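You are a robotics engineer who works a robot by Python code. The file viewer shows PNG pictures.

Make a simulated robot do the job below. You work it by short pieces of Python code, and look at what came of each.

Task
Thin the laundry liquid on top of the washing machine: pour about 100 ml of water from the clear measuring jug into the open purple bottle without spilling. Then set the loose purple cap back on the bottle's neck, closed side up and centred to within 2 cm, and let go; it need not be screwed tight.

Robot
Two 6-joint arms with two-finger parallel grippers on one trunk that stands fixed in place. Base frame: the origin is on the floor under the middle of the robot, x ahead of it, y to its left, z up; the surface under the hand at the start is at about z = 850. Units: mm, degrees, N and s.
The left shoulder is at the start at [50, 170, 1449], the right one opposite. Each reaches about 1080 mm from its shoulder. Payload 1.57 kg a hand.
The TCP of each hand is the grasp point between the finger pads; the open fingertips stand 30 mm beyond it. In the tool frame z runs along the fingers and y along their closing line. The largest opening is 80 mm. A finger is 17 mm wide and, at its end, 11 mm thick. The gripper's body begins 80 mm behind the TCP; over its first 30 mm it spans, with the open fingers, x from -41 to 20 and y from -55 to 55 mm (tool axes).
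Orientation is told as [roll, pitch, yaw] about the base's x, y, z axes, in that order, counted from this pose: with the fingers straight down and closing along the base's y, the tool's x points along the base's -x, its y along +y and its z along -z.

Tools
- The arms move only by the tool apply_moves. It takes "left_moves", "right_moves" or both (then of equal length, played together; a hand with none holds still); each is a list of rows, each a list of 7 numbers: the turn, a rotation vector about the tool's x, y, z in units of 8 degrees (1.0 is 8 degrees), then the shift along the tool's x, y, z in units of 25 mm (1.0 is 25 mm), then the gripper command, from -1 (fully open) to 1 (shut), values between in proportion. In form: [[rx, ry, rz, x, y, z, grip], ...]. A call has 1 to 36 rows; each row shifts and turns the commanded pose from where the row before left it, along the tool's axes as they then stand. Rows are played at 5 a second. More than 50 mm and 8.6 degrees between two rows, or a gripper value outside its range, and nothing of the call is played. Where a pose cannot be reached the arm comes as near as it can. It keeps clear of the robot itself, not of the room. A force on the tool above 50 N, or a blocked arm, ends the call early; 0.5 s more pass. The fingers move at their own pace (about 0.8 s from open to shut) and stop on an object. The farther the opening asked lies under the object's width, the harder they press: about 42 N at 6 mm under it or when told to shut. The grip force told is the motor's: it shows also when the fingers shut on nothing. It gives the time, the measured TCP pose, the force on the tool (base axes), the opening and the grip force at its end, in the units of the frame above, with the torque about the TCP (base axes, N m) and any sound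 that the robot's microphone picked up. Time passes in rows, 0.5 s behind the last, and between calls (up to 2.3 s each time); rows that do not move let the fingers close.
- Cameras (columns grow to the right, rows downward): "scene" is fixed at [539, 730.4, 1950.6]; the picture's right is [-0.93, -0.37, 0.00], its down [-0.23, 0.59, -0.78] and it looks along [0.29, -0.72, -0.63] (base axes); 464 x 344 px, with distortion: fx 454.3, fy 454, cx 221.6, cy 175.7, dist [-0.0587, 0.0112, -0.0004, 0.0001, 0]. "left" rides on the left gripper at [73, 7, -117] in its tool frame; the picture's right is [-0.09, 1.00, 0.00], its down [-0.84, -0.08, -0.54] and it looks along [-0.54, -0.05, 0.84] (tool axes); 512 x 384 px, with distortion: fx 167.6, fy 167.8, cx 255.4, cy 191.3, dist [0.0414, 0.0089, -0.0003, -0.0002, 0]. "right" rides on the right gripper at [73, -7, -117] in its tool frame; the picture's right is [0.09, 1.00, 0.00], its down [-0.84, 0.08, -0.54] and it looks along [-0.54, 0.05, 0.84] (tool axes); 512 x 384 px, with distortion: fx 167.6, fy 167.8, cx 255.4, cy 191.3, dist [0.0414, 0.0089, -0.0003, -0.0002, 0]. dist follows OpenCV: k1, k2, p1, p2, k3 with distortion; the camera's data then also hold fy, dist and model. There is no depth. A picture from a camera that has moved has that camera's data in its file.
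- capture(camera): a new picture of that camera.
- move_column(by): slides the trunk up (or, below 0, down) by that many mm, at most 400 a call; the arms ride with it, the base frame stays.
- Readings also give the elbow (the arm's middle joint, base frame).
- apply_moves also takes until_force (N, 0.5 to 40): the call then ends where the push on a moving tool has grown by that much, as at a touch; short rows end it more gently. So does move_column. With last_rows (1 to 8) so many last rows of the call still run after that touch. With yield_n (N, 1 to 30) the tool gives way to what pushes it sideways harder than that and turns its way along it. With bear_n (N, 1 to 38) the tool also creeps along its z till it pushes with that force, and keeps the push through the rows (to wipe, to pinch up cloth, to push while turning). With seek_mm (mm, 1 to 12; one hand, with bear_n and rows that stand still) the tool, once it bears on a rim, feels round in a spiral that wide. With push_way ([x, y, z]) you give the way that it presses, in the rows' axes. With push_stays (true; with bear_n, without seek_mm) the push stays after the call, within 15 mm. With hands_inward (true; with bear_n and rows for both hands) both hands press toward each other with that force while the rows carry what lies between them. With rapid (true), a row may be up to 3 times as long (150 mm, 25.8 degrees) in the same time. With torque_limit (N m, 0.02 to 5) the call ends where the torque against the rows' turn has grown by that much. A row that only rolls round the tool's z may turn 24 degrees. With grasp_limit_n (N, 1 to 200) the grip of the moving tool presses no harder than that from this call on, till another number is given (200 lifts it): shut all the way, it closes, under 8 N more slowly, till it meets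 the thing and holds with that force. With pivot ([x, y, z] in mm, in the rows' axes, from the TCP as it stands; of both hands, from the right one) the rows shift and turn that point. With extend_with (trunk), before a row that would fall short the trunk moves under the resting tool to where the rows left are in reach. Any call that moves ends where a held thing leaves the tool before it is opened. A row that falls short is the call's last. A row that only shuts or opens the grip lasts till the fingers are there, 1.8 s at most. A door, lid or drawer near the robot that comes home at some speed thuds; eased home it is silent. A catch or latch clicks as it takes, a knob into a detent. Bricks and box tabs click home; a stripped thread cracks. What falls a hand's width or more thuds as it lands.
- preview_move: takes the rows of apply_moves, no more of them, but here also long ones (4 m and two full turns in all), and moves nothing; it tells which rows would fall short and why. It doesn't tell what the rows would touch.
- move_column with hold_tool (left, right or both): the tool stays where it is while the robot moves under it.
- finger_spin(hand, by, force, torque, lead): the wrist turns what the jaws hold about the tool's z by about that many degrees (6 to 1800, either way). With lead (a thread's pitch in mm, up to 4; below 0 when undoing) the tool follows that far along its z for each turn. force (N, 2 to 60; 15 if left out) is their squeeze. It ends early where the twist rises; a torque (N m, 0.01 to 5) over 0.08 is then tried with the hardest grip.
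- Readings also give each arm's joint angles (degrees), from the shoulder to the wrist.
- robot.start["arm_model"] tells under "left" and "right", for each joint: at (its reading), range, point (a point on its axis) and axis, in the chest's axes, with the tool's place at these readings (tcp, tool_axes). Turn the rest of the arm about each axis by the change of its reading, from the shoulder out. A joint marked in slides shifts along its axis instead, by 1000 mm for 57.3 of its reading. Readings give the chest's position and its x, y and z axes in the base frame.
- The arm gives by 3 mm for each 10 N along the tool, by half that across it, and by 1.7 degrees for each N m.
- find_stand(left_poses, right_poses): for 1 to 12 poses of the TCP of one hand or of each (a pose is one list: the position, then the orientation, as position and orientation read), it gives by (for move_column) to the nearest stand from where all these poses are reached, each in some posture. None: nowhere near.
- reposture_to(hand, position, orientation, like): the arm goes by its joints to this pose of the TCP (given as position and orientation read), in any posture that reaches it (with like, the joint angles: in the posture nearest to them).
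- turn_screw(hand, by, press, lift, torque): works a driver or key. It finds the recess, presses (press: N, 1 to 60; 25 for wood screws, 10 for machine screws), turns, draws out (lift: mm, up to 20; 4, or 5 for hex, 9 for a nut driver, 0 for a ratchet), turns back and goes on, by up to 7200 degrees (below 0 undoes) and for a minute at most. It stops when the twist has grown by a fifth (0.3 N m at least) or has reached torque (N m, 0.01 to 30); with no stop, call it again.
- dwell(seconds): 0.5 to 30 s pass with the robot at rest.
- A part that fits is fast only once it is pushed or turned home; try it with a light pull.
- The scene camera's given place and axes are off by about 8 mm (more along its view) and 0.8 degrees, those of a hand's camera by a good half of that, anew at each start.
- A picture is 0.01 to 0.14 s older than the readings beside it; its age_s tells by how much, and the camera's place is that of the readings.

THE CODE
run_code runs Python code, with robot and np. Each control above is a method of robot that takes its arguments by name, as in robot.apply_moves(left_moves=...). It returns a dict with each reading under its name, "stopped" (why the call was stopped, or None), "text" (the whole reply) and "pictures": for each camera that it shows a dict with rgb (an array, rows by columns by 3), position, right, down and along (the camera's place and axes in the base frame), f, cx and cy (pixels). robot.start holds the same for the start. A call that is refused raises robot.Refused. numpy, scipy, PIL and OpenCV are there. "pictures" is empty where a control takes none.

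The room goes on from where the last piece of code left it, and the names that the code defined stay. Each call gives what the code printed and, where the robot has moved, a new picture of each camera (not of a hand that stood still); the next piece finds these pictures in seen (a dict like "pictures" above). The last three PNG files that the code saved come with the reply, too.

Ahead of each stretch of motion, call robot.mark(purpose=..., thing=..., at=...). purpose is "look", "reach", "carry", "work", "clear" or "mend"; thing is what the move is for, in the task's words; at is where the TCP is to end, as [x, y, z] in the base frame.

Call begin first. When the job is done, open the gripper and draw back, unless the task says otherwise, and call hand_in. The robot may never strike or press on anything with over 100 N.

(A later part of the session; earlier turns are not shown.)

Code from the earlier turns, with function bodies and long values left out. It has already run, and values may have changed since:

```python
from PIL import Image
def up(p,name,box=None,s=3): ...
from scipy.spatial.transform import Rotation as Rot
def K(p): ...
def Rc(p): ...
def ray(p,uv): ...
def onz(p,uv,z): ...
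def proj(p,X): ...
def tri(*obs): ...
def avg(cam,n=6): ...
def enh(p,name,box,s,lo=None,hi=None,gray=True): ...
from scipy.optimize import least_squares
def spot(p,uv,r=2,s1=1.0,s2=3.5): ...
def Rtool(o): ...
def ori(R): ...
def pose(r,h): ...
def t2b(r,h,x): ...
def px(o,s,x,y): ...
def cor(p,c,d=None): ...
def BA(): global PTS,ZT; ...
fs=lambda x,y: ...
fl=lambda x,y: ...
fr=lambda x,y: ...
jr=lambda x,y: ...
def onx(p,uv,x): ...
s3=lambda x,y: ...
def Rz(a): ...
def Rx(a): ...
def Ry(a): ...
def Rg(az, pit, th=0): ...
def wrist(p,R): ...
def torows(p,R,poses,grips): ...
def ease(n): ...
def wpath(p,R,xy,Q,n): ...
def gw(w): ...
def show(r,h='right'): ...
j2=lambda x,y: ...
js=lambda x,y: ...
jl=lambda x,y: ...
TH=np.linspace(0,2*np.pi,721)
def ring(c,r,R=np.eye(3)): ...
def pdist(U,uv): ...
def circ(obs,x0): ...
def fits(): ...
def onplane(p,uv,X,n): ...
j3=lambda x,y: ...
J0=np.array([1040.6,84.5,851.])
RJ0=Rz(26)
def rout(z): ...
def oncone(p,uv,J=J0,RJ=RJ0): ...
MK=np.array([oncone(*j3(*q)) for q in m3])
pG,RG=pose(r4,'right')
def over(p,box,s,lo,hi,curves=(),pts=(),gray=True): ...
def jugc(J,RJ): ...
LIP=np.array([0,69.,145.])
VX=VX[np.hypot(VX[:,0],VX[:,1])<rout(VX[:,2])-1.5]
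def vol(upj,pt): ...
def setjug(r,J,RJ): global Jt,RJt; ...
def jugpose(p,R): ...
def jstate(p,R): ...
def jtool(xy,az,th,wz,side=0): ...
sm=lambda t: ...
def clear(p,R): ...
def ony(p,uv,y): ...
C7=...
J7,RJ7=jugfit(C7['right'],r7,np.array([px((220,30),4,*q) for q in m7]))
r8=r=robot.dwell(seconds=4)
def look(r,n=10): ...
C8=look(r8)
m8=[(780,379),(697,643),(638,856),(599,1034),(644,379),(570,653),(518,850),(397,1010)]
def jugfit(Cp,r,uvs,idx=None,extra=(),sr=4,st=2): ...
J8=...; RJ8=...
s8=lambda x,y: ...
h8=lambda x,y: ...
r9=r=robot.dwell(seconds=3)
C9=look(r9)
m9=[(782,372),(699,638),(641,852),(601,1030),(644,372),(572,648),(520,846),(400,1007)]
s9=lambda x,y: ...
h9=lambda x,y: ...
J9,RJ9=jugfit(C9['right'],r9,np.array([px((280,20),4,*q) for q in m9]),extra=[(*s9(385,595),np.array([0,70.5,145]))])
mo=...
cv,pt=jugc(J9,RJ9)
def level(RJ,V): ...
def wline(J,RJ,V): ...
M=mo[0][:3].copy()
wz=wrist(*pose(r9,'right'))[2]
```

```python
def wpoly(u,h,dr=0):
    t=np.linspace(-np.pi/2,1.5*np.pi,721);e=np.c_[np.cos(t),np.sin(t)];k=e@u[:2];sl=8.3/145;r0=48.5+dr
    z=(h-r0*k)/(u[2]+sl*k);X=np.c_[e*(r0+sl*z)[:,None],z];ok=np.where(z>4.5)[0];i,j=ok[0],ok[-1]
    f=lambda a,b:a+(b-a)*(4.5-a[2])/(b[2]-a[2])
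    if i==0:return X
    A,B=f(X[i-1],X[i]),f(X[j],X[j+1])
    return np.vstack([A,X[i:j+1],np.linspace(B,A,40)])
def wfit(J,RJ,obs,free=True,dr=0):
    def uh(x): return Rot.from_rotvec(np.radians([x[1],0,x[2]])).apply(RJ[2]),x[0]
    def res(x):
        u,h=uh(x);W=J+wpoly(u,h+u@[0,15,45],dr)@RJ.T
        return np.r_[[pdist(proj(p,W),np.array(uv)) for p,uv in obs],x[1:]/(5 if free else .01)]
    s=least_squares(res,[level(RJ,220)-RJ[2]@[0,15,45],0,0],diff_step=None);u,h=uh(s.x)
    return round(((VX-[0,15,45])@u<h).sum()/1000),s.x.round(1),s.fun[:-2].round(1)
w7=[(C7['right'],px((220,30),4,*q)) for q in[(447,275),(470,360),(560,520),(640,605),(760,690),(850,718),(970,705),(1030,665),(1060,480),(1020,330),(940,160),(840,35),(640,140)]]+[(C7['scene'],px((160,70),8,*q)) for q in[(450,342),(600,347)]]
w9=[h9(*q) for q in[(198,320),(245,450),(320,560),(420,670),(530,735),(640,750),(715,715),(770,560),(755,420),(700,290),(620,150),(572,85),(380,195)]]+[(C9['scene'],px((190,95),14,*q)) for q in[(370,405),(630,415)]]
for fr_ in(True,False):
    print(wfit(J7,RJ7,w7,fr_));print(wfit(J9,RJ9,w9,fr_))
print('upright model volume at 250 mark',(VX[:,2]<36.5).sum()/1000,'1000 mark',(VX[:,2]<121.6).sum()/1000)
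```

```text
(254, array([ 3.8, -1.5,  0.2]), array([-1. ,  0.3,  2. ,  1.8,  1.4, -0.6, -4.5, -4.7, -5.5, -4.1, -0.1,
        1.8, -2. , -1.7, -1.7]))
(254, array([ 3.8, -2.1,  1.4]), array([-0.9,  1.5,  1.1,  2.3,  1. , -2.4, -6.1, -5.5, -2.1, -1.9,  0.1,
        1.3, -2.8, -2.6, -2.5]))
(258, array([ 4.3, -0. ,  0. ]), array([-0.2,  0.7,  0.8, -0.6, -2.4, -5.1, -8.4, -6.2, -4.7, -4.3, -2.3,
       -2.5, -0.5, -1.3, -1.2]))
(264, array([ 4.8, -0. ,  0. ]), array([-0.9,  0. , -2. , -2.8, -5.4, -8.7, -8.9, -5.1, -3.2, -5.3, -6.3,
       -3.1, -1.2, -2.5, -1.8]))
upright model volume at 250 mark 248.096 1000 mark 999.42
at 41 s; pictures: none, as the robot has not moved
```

```python
AZP=13;SD=1.;lp=Rz(AZP)[:,1];ap=Rz(AZP)[:,0];TGT=M[:2]-7.5*lp[:2]
def tiltpath(r,th1,ss,tgt=None):
    p,R=pose(r,'right');wz=wrist(p,R)[2];L,az,th,sd=jstate(p,R);tgt=TGT if tgt is None else tgt
    return torows(p,R,[jtool(L[:2]+(tgt-L[:2])*s,az+(AZP-az)*s,th+(th1-th)*s,wz,sd+(SD-sd)*s) for s in ss],1)
def rep(r):
    L,az,th,sd=jstate(*pose(r,'right'));d=L-M
    print('t',r['clock'],r['stopped'],'lip a %.1f l %.1f z %.1f az %.1f th %.1f sd %.1f'%(d@ap,d@lp,L[2],az,th,sd),r['right_force'],r.get('right_mean force'),r['right_torque'],[x for x in r['text'].split('\n') if 'sound' in x or 'hear' in x])
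robot.mark(purpose='work',thing='water from the clear measuring jug into the purple bottle',at=jtool(TGT,AZP,70,wz+15,SD)[0].round(0).tolist())
r=robot.move_column(by=15);rep(r)
r=robot.apply_moves(right_moves=tiltpath(r,59,ease(8))+[[0,0,0,0,0,0,1]]*10);rep(r);r10=r
C10=look(r10)
```

```text
t 42.3 None lip a 14.6 l -23.0 z 1176.9 az 12.8 th 53.1 sd 1.9 [0.5, -0.3, -3.7] None [-0.14, -0.05, -0.01] []
t 46.4 None lip a 3.9 l -8.5 z 1164.0 az 12.7 th 59.0 sd 1.1 [0.0, 0.3, -4.1] [0.12, 0.01, -3.82] [-0.09, -0.02, -0.01] []
at 46 s; pictures: scene, right, left, r.png, s.png
```

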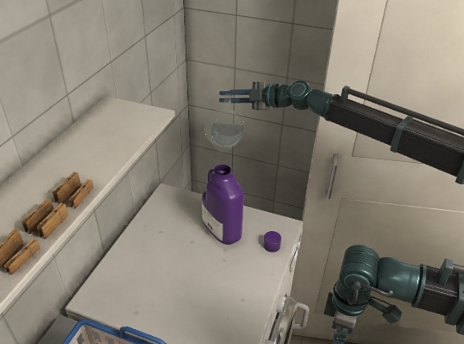

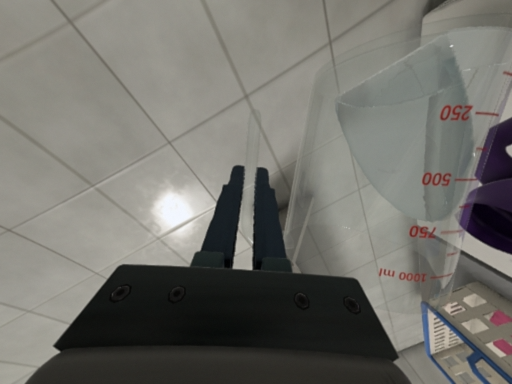

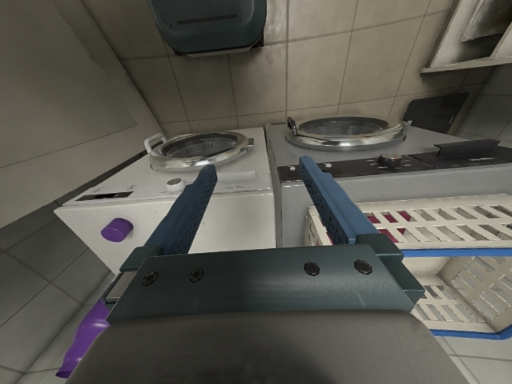

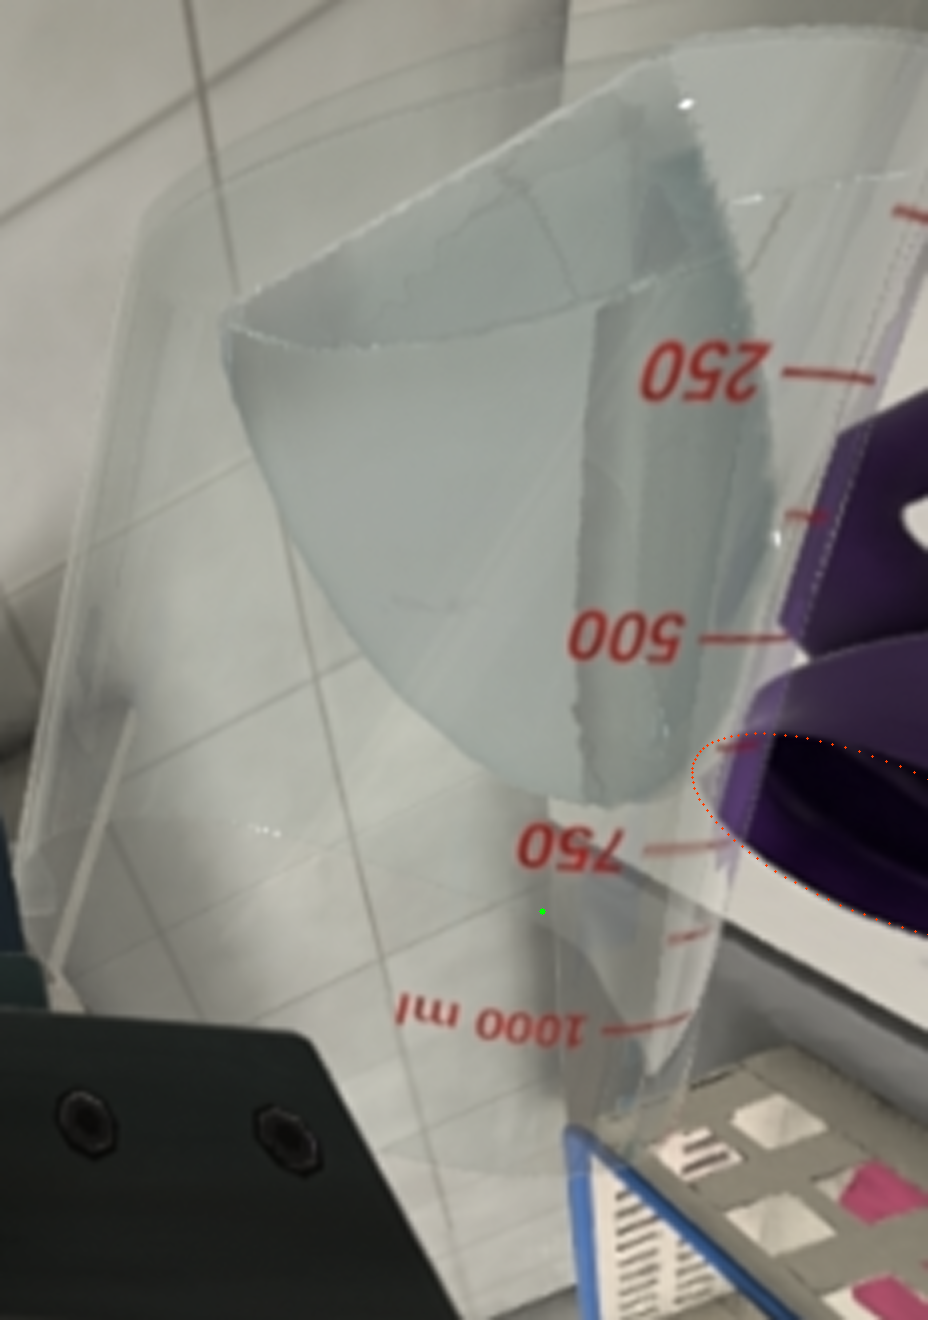

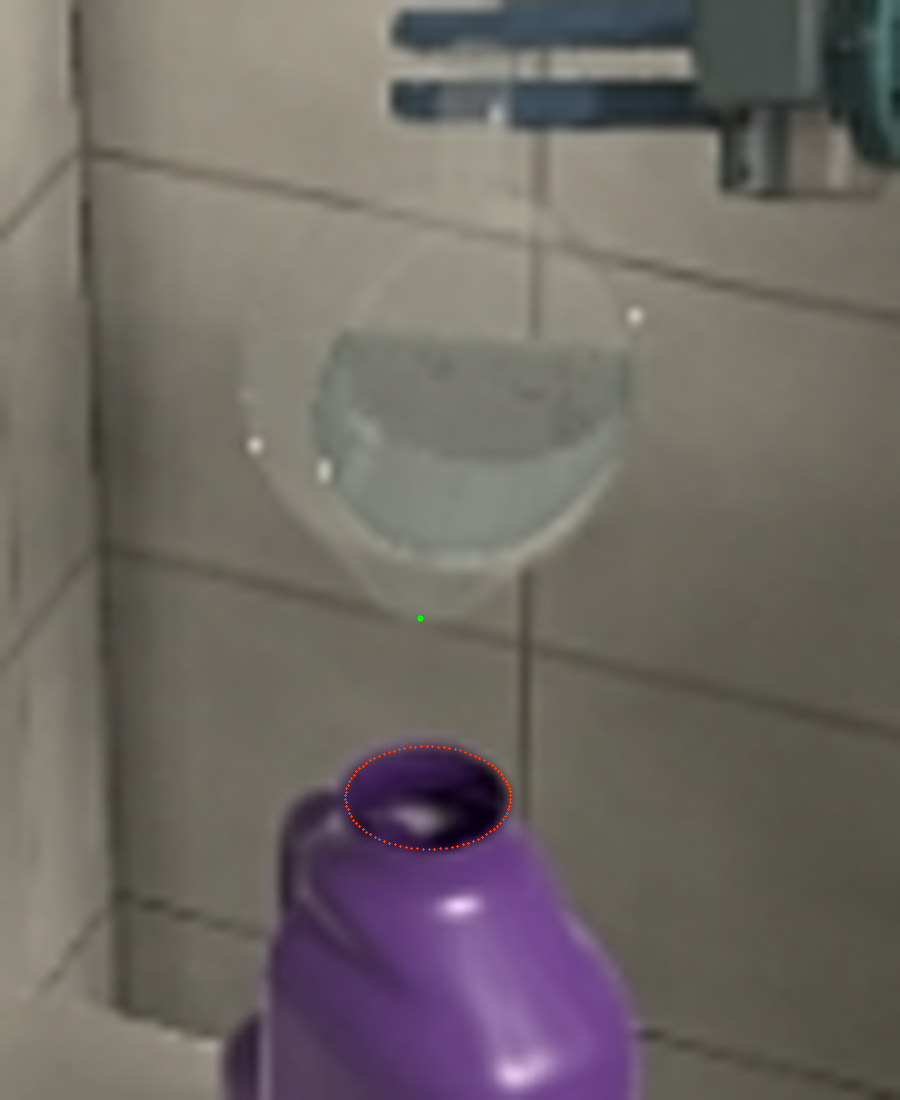

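```python
def quick(r,tag=''):
    C={c:cor(r['pictures'][c],c) for c in('scene','right')}
    J,RJ=jugpose(*pose(r,'right'));pt=[J+RJ@[0,70,145]]
    a_=over(C['right'],(312,20,512,320),3,0,220,[ring(M,24.8)],pt,False);b_=over(C['scene'],(190,100,260,190),10,0,200,[],[],False)
    Image.fromarray(np.hstack([a_,b_])).save('q%s.png'%tag);return C
r=robot.apply_moves(right_moves=tiltpath(r10,65,ease(10)));rep(r);r11=r
quick(r);C11=look(r11)
```

```text
t 48.8 None lip a -1.3 l -7.2 z 1153.9 az 13.1 th 65.0 sd 0.9 [0.0, -0.7, -3.8] None [-0.05, -0.03, 0.01] []
Traceback (most recent call last):
  File "code28", line 8, in <module>
    quick(r);C11=look(r11)
    ~~~~~^^^
  File "code28", line 3, in quick
    C={c:cor(r['pictures'][c],c) for c in('scene','right')}
             ~~~~~~~~~~~~~^^^
KeyError: 'scene'
at 49 s; pictures: scene, right
```

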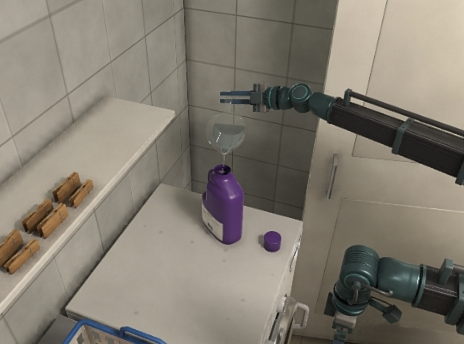

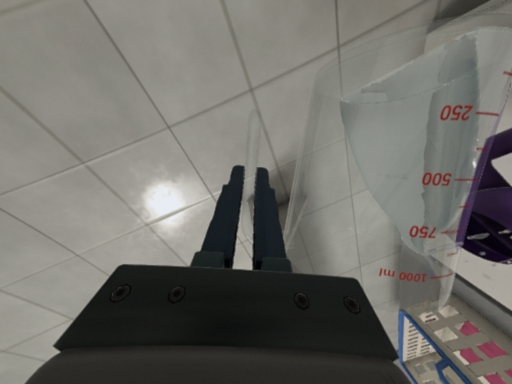

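```python
C11={c:cor(seen[c],c) for c in('scene','right')}
J,RJ=jugpose(*pose(r11,'right'));pt=[J+RJ@[0,70,145]]
Image.fromarray(over(C11['right'],(280,20,512,350),4,0,220,[ring(M,24.8)],pt,False)).save('r.png')
Image.fromarray(over(C11['scene'],(180,90,270,200),10,0,200,[ring(M,24.8)],pt,False)).save('s.png')
```

```text
at 49 s; pictures: r.png, s.png
```

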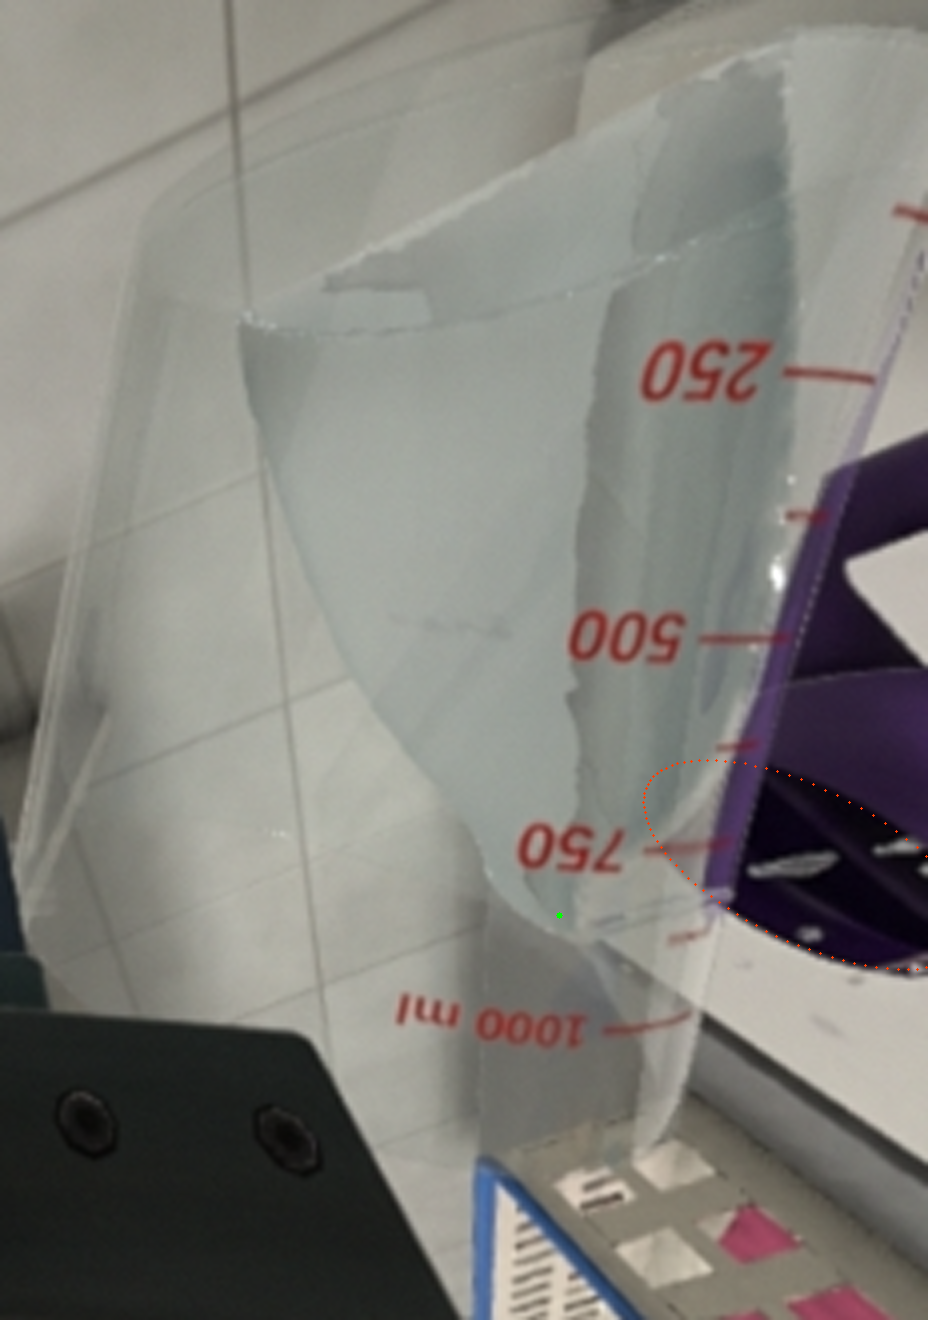

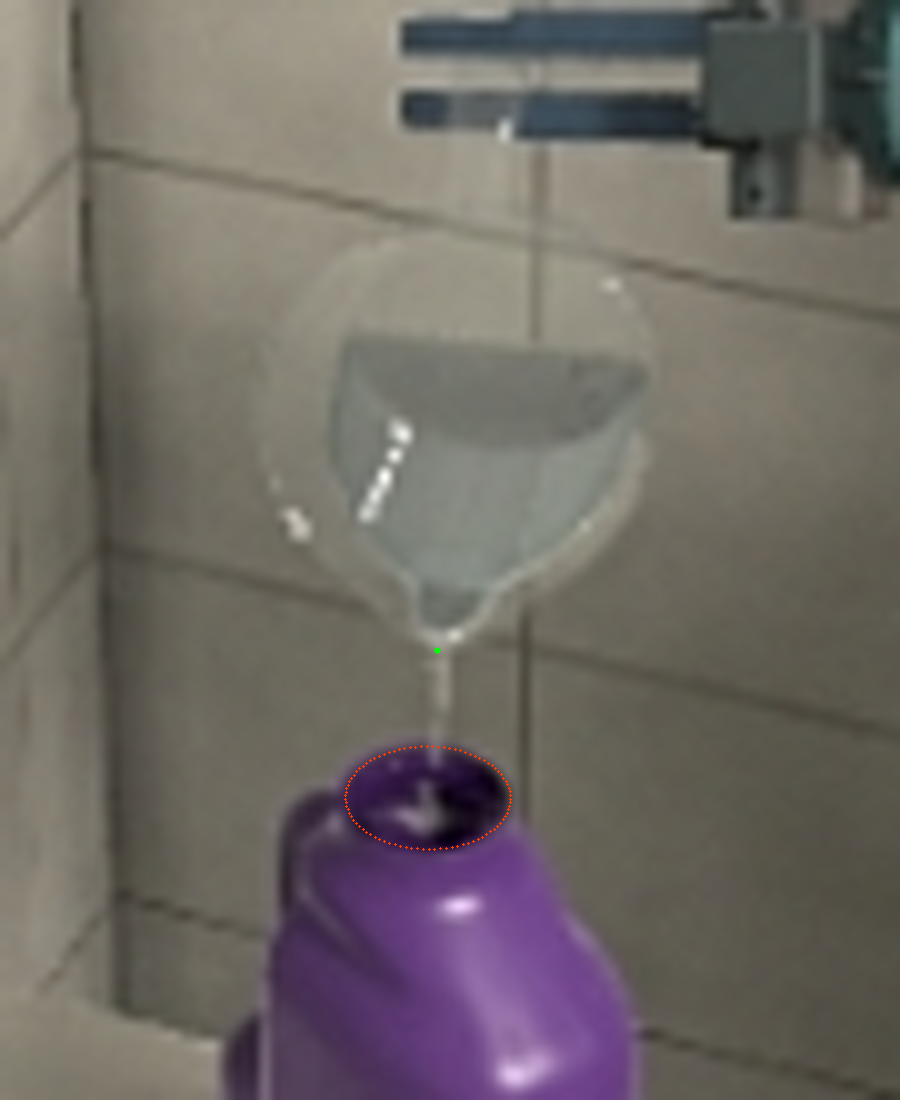

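```python
h11=lambda x,y:(C11['right'],px((280,20),4,x,y))
w11=[h11(*q) for q in[(240,340),(262,450),(310,580),(375,710),(440,790),(690,805),(745,710),(780,560),(797,420),(797,280),(790,100),(500,185),(650,100)]]+[(C11['scene'],px((180,90),10,*q)) for q in[(400,338),(600,355)]]
print(wfit(J,RJ,w11,True),wfit(J,RJ,w11,False))
h10=lambda x,y:(C10['right'],px((280,20),4,x,y))
w10=[h10(*q) for q in[(222,340),(255,460),(320,590),(400,700),(500,777),(610,805),(690,770),(770,570),(772,450),(745,300),(700,140),(450,180),(600,87)]]+[(C10['scene'],px((180,90),10,*q)) for q in[(400,333),(590,347)]]
print(wfit(*jugpose(*pose(r10,'right')),w10,True))
r12=r=robot.dwell(seconds=1.0);rep(r)
C12={c:cor(robot.capture(camera=c)['pictures'][c],c) for c in('scene','right')}
Image.fromarray(over(C12['right'],(280,20,512,350),4,0,220,[ring(M,24.8)],pt,False)).save('r.png')
up(C12['scene'],'s.png',(170,100,290,270),7)
```

```text
(247, array([ 1.9, -2.4,  0.3]), array([-0.7,  0.7,  0.5,  1.2,  0.5, -5.1, -4. , -3.6, -2. , -1.6,  0.3,
       -2.8, -1.2, -2. , -2.2])) (260, array([ 2.3, -0. ,  0. ]), array([ 0.3,  0.5, -1.7, -3.7, -6.9, -8.1, -4. , -2.9, -2.1, -3.3, -4.3,
       -1.4,  0.6, -1.5, -1.6]))
(234, array([ 1.5, -0.7,  1. ]), array([-1.4,  0.7,  0.8,  0.9, -0.3, -0.3,  1. ,  2.5,  2.4, -0.2, -2.4,
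       -2.1, -0.8, -1.1, -1.2]))
t 53.5 None lip a -1.2 l -7.0 z 1154.1 az 13.1 th 64.9 sd 1.0 [0.9, -0.5, -3.2] [-0.05, -0.09, -3.69] [-0.04, -0.02, -0.06] []
at 55 s; pictures: scene, r.png, s.png
```

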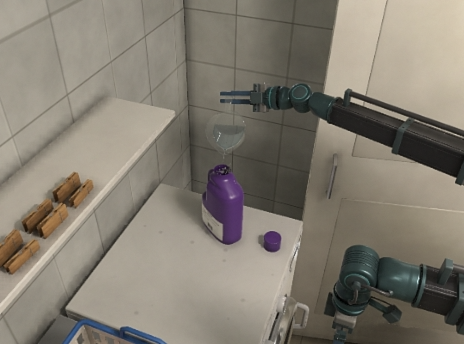

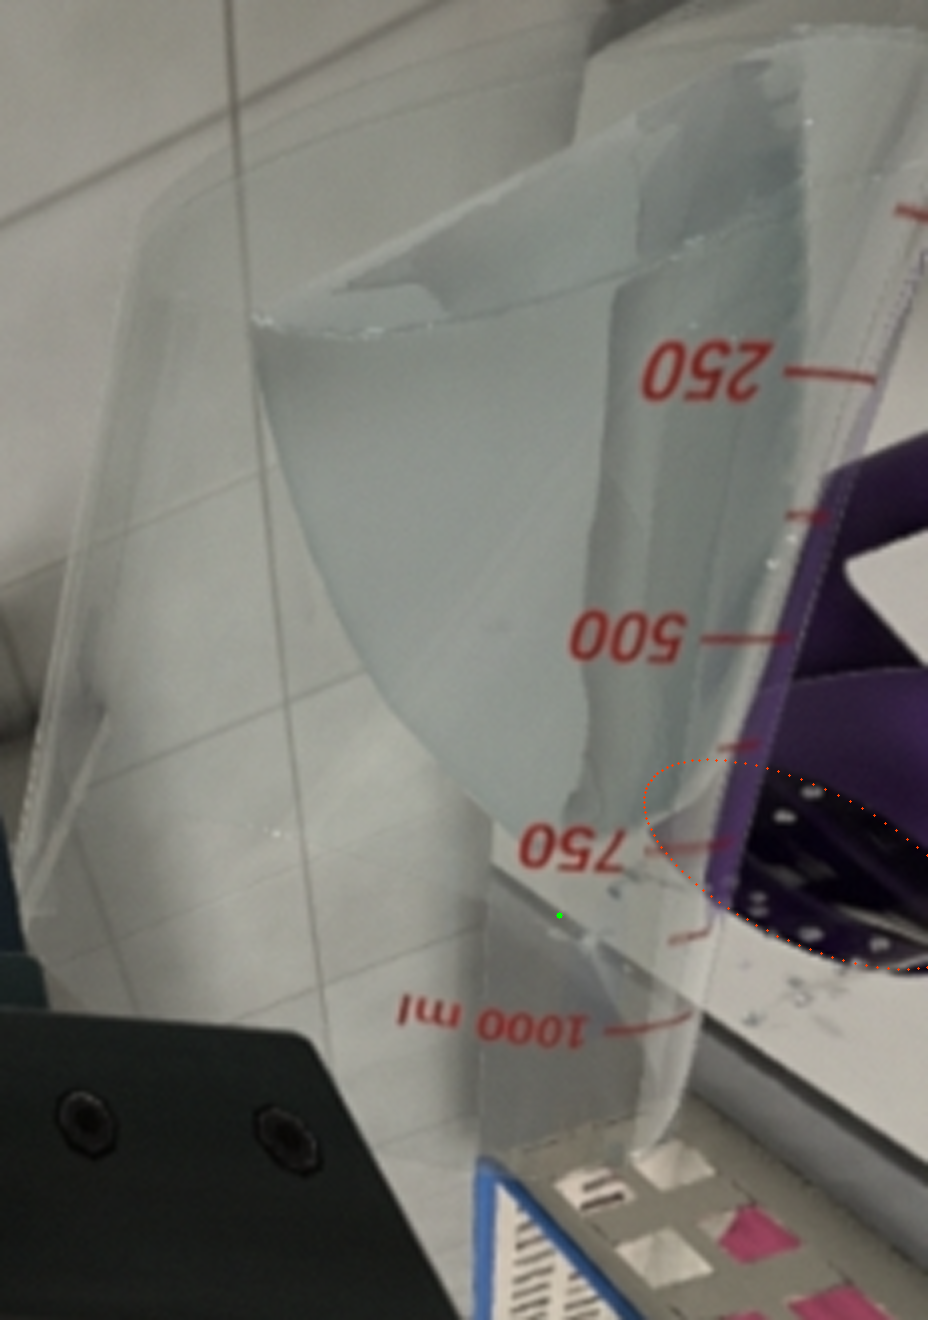

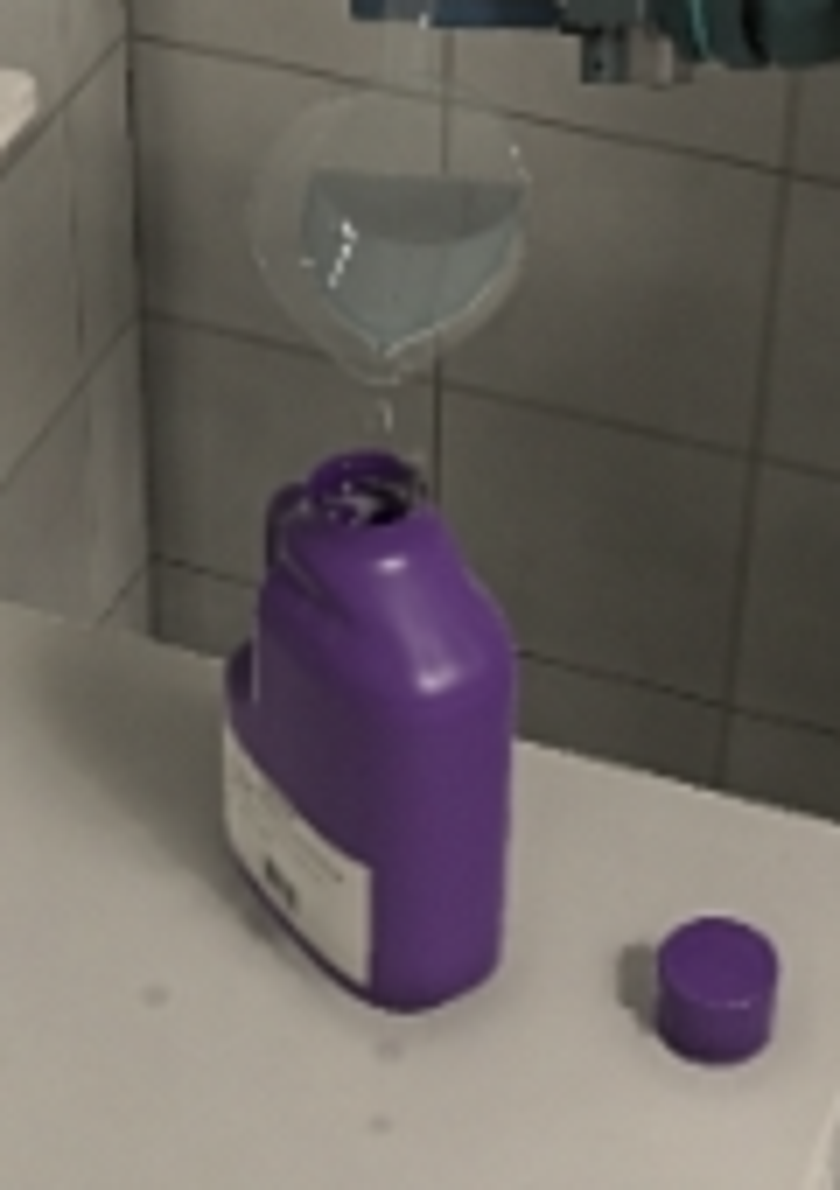

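```python
h12=lambda x,y:(C12['right'],px((280,20),4,x,y))
w12=[h12(*q) for q in[(252,340),(277,450),(322,580),(395,710),(470,797),(690,795),(737,710),(780,560),(800,420),(808,280),(803,100),(500,182),(650,103)]]+[(C12['scene'],px((170,100),7,*q)) for q in[(350,172),(490,181)]]
def wfit2(J,RJ,obs,dt=-1.7,ds=.7):
    u=Rot.from_rotvec(np.radians([dt,0,ds])).apply(RJ[2])
    def res(x):
        W=J+wpoly(u,x[0]+u@[0,15,45],-1.0)@RJ.T
        return [pdist(proj(p,W),np.array(uv)) for p,uv in obs]
    s=least_squares(res,[1.],loss='soft_l1')
    return round(((VX-[0,15,45])@u<s.x[0]).sum()/1000),'head %.1f'%(s.x[0]-u@([0,68.5,145]-np.array([0,15,45]))),s.fun.round(1)
for JR,w in(((J7,RJ7),w7),((J9,RJ9),w9),(jugpose(*pose(r10,'right')),w10),(jugpose(*pose(r11,'right')),w11),(jugpose(*pose(r12,'right')),w12)):
    print(wfit2(*JR,w),wfit(*JR,w,True,-1.0)[:2])
def wet(now,ref):
    a_=now['rgb'].astype(np.float32).mean(2);b_=ref['rgb'].astype(np.float32).mean(2);d=a_*np.median(b_/(a_+1e-3))-b_
    up(np.clip(128+d*8,0,255).astype(np.uint8),'d.png',(130,100,320,300),5)
wet(seen['scene'],C10['scene'])
```

```text
(247, 'head -20.4', array([-0.3,  1.8,  3.8,  3.8,  4. ,  2.4, -0.6, -0.7, -2.8, -1.7,  2.2,
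        4. , -1.4, -1.4, -1.5])) (255, array([ 3.9, -0.9, -0.7]))
(254, 'head -16.8', array([-0.4,  1.6,  0.9,  2. ,  1. , -1.3, -3.4, -2.9, -0.5, -1.1,  0.2,
        1.2, -2.2, -2.6, -2.2])) (256, array([ 4. , -1.6,  0.4]))
(228, 'head -8.0', array([-1.3,  1.4,  2.5,  4. ,  4.6,  6.2,  6.3,  4.7,  4.3,  2. ,  0.8,
       -2.4, -1. , -1.2, -1.3])) (234, array([1.5, 0. , 0.2]))
(241, 'head 4.1', array([ 1.4,  2.6,  2. ,  2.2,  1.2, -2.3, -0.9, -0.7,  0.5,  0.2,  1.2,
       -1.8, -0.1, -1.5, -1.8])) (246, array([ 1.7, -1.8, -0.7]))
(225, 'head 2.5', array([-0.2,  0.5,  0.9,  0.2, -0. , -1.9, -2.4, -1.8, -0.8,  0.1,  0.6,
        0.3,  0.9, -1.8, -1.7])) (226, array([-0.1, -1.9,  0.4]))
at 55 s; pictures: d.png
```

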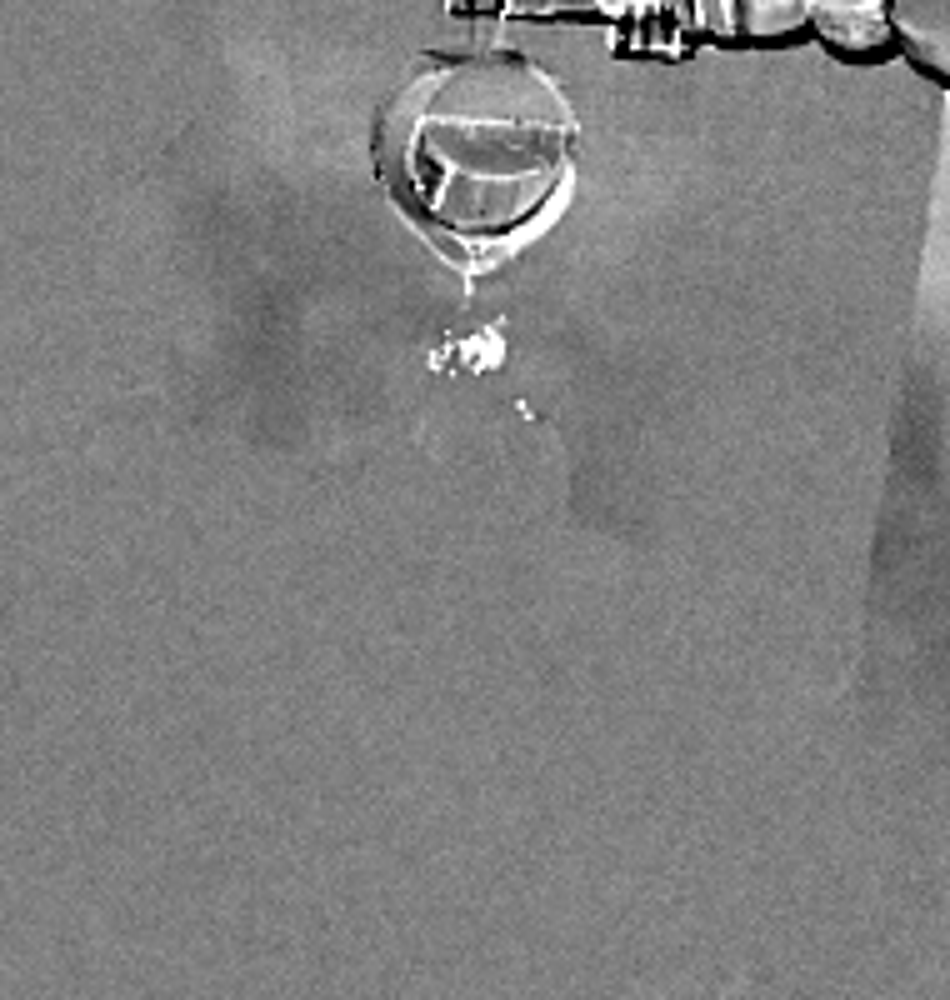

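```python
def pair(C):
    a_=enh(C['right'],None,(412,190,512,290),4,0,200,False);b_=enh(C['scene'],None,(200,145,250,195),8,0,180,False);return np.vstack([a_,b_])
ims=[pair(seen)]
for i in range(2):
    Cx={c:cor(robot.capture(camera=c)['pictures'][c],c) for c in('scene','right')};ims.append(pair(Cx))
Image.fromarray(np.hstack(ims)).save('d.png')
up(robot.capture(camera='left')['pictures']['left'],'l.png',(20,200,160,384),5)
```

```text
at 62 s; pictures: d.png, l.png
```

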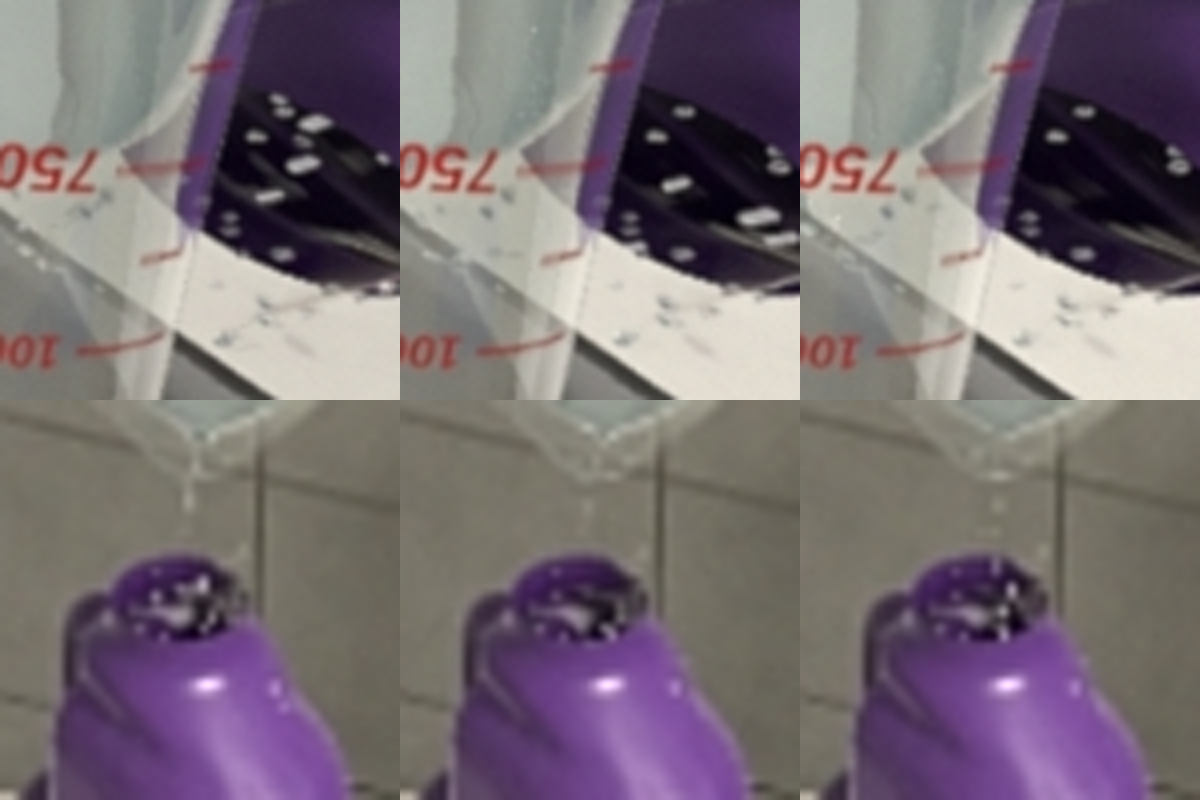

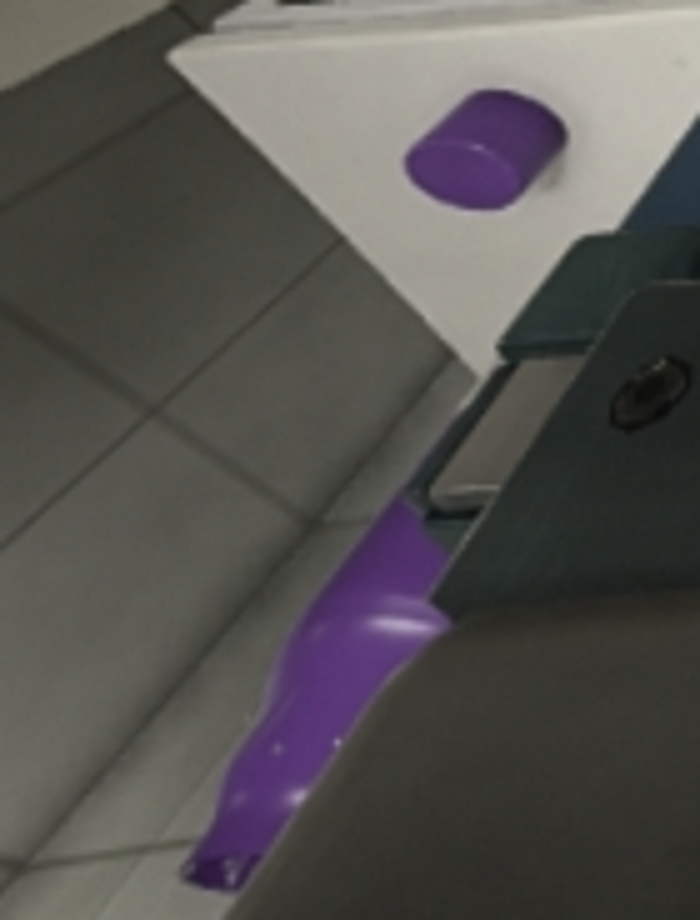

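```python
s11=lambda x,y:(C11['scene'],px((180,90),10,x,y))
def loc(X): d=X-M;return np.array([d@ap,d@lp,X[2]]).round(1)
o,d1=ray(*s11(441,655));_,d2=ray(*s11(438,760));nrm=np.cross(d1,d2)
print('stream',[loc(onplane(*h11(*q),o,nrm)) for q in[(585,925),(650,910),(725,893),(755,873),(835,858),(875,850),(925,843)]])
def cyl(p,uv,rad):
    o,d=ray(p,uv);e=o[:2]-M[:2];A=d[:2]@d[:2];B=e@d[:2];D=B*B-A*(e@e-rad*rad)
    return [loc(o+d*(-B+s*np.sqrt(D))/A) for s in(-1,1)] if D>0 else ['out',loc(o-d*B/A)]
for q in[(283,110),(256,136),(230,217),(283,254),(263,320),(262,300),(85,213),(110,175),(378,165),(340,287),(200,318),(276,183),(358,215),(302,163),(315,122),(395,272)]:
    print(q,cyl(Cx['right'],px((412,190),4,*q),25))
J,RJ=jugpose(*pose(r12,'right'))
cv=[ring(M,26),ring(M+[0,0,33],26)]
Image.fromarray(np.hstack([over(C11['right'],(402,180,512,300),6,0,200,cv,[],False),over(Cx['right'],(402,180,512,300),6,0,200,cv,[],False)])).save('r.png')
Image.fromarray(np.hstack([over(C11['scene'],(200,140,250,200),13,0,150,cv,[],False),over(Cx['scene'],(200,140,250,200),13,0,150,cv,[],False)])).save('s.png')
```

```text
stream [array([  -2.8,   -3.4, 1149.2]), array([  -2.9,   -1.2, 1134.5]), array([  -3. ,    1.2, 1118.1]), array([-2.6000e+00, -1.1000e+00,  1.1108e+03]), array([  -2.8,    1.9, 1094.4]), array([  -2.8,    3.2, 1086.4]), array([  -3. ,    5.5, 1076.8])]
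(283, 110) [array([  -7.5,  -23.9, 1104.6]), array([  22.7,   10.5, 1064.2])]
(256, 136) [array([ -10.2,  -22.8, 1113.7]), array([  20.9,   13.7, 1073.4])]
(230, 217) [array([ -19.3,  -15.9, 1131.4]), array([  10. ,   22.9, 1095.1])]
(283, 254) [array([ -23.6,   -8.4, 1128.1]), array([-5.0000e-01,  2.5000e+01,  1.0976e+03])]
(263, 320) [array([ -24.4,    5.4, 1134.1]), array([ -15.4,   19.7, 1122.6])]
(262, 300) [array([-2.5000e+01, -7.0000e-01,  1.1346e+03]), array([  -9.5,   23.1, 1114.8])]
(85, 213) [array([ -12.8,  -21.5, 1151.8]), array([  18.7,   16.6, 1120.2])]
(110, 175) [array([  -8.2,  -23.6, 1140.9]), array([  22.3,   11.4, 1108.7])]
(378, 165) [array([ -18.9,  -16.4, 1104. ]), array([  10.7,   22.6, 1060.2])]
(340, 287) [array([ -24.9,    2.3, 1120.4]), array([ -12.5,   21.6, 1103. ])]
(200, 318) [array([-2.5000e+01, -1.1000e+00,  1.1462e+03]), array([  -9.1,   23.3, 1127.6])]
(276, 183) [array([ -17.3,  -18. , 1119.9]), array([  13.2,   21.2, 1079.6])]
(358, 215) [array([ -22.6,  -10.8, 1113.2]), array([   2.6,   24.9, 1076.7])]
(302, 163) [array([ -16. ,  -19.2, 1113.2]), array([  15. ,   20. , 1070.9])]
(315, 122) [array([ -11.1,  -22.4, 1103.7]), array([  20.2,   14.8, 1060.3])]
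(395, 272) [array([ -24.9,    2.7, 1110.7]), array([ -12.9,   21.4, 1092.9])]
at 62 s; pictures: r.png, s.png
```

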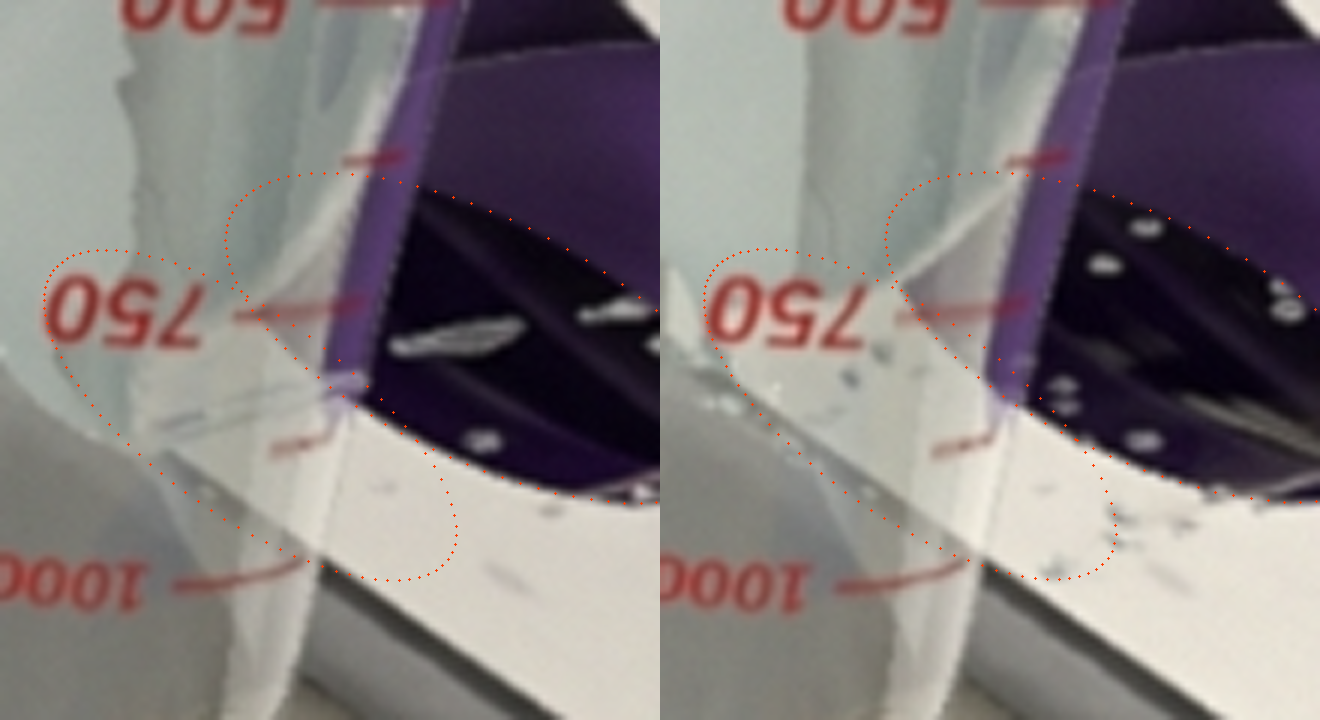

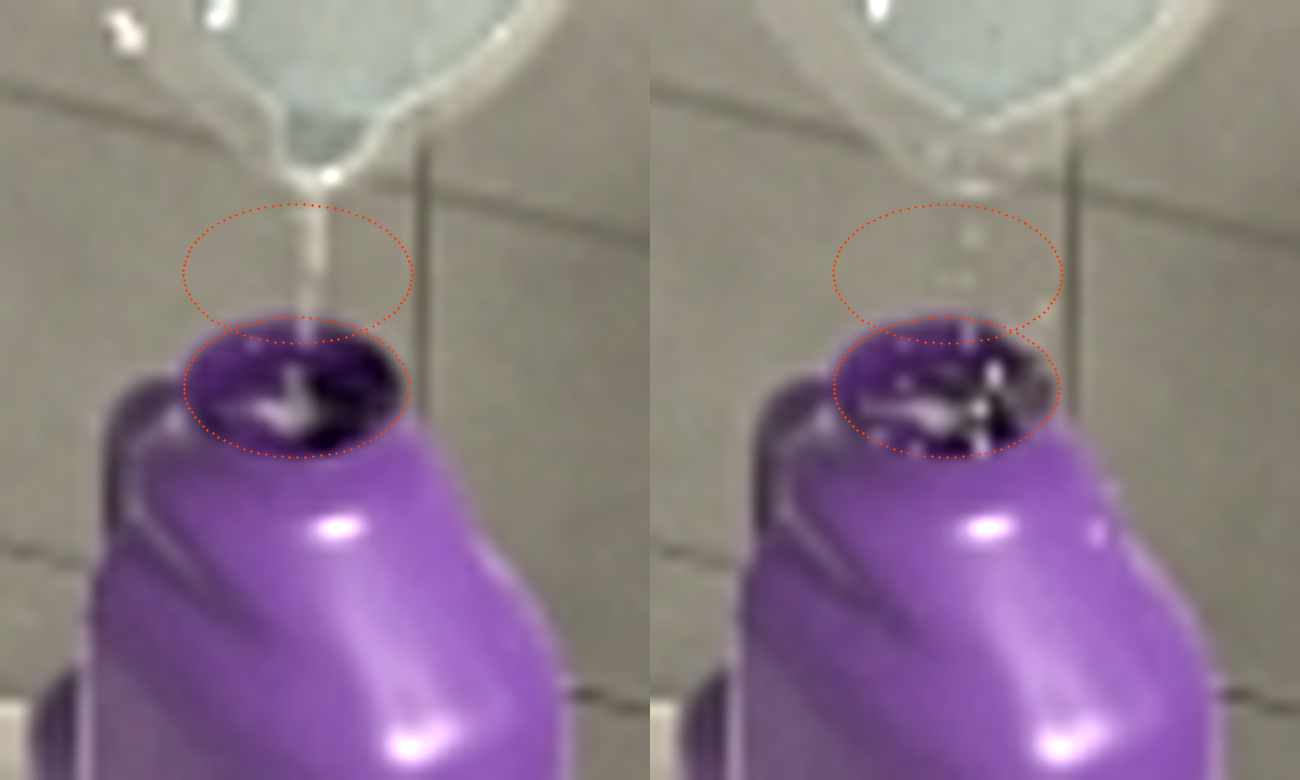

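```python
TGT=M[:2]-8*lp[:2]+1.5*ap[:2]
r=robot.apply_moves(right_moves=tiltpath(r12,68.8,np.arange(1,12)/11));rep(r);r13=r
C13={c:cor(robot.capture(camera=c)['pictures'][c],c) for c in('right','scene')}
Image.fromarray(np.hstack([over(C13['right'],(402,180,512,300),6,0,200,cv,[],False),over(C13['scene'],(200,140,250,200),12,0,150,cv,[],False)])).save('s.png')
r14=r=robot.dwell(seconds=1.5);rep(r)
C14={c:cor(robot.capture(camera=c)['pictures'][c],c) for c in('right',)}
Image.fromarray(over(C14['right'],(280,20,512,350),4,0,220,[],[],False)).save('r.png')
```

```text
t 67.0 None lip a 0.5 l -10.6 z 1149.6 az 13.3 th 69.3 sd 0.9 [-0.8, -0.8, -3.5] None [-0.02, -0.02, -0.04] []
t 70.5 None lip a 0.7 l -10.3 z 1149.9 az 13.3 th 69.2 sd 0.9 [0.8, -0.2, -4.3] [-0.21, 0.01, -3.07] [-0.05, 0.0, 0.02] []
at 72 s; pictures: scene, right, s.png, r.png
```

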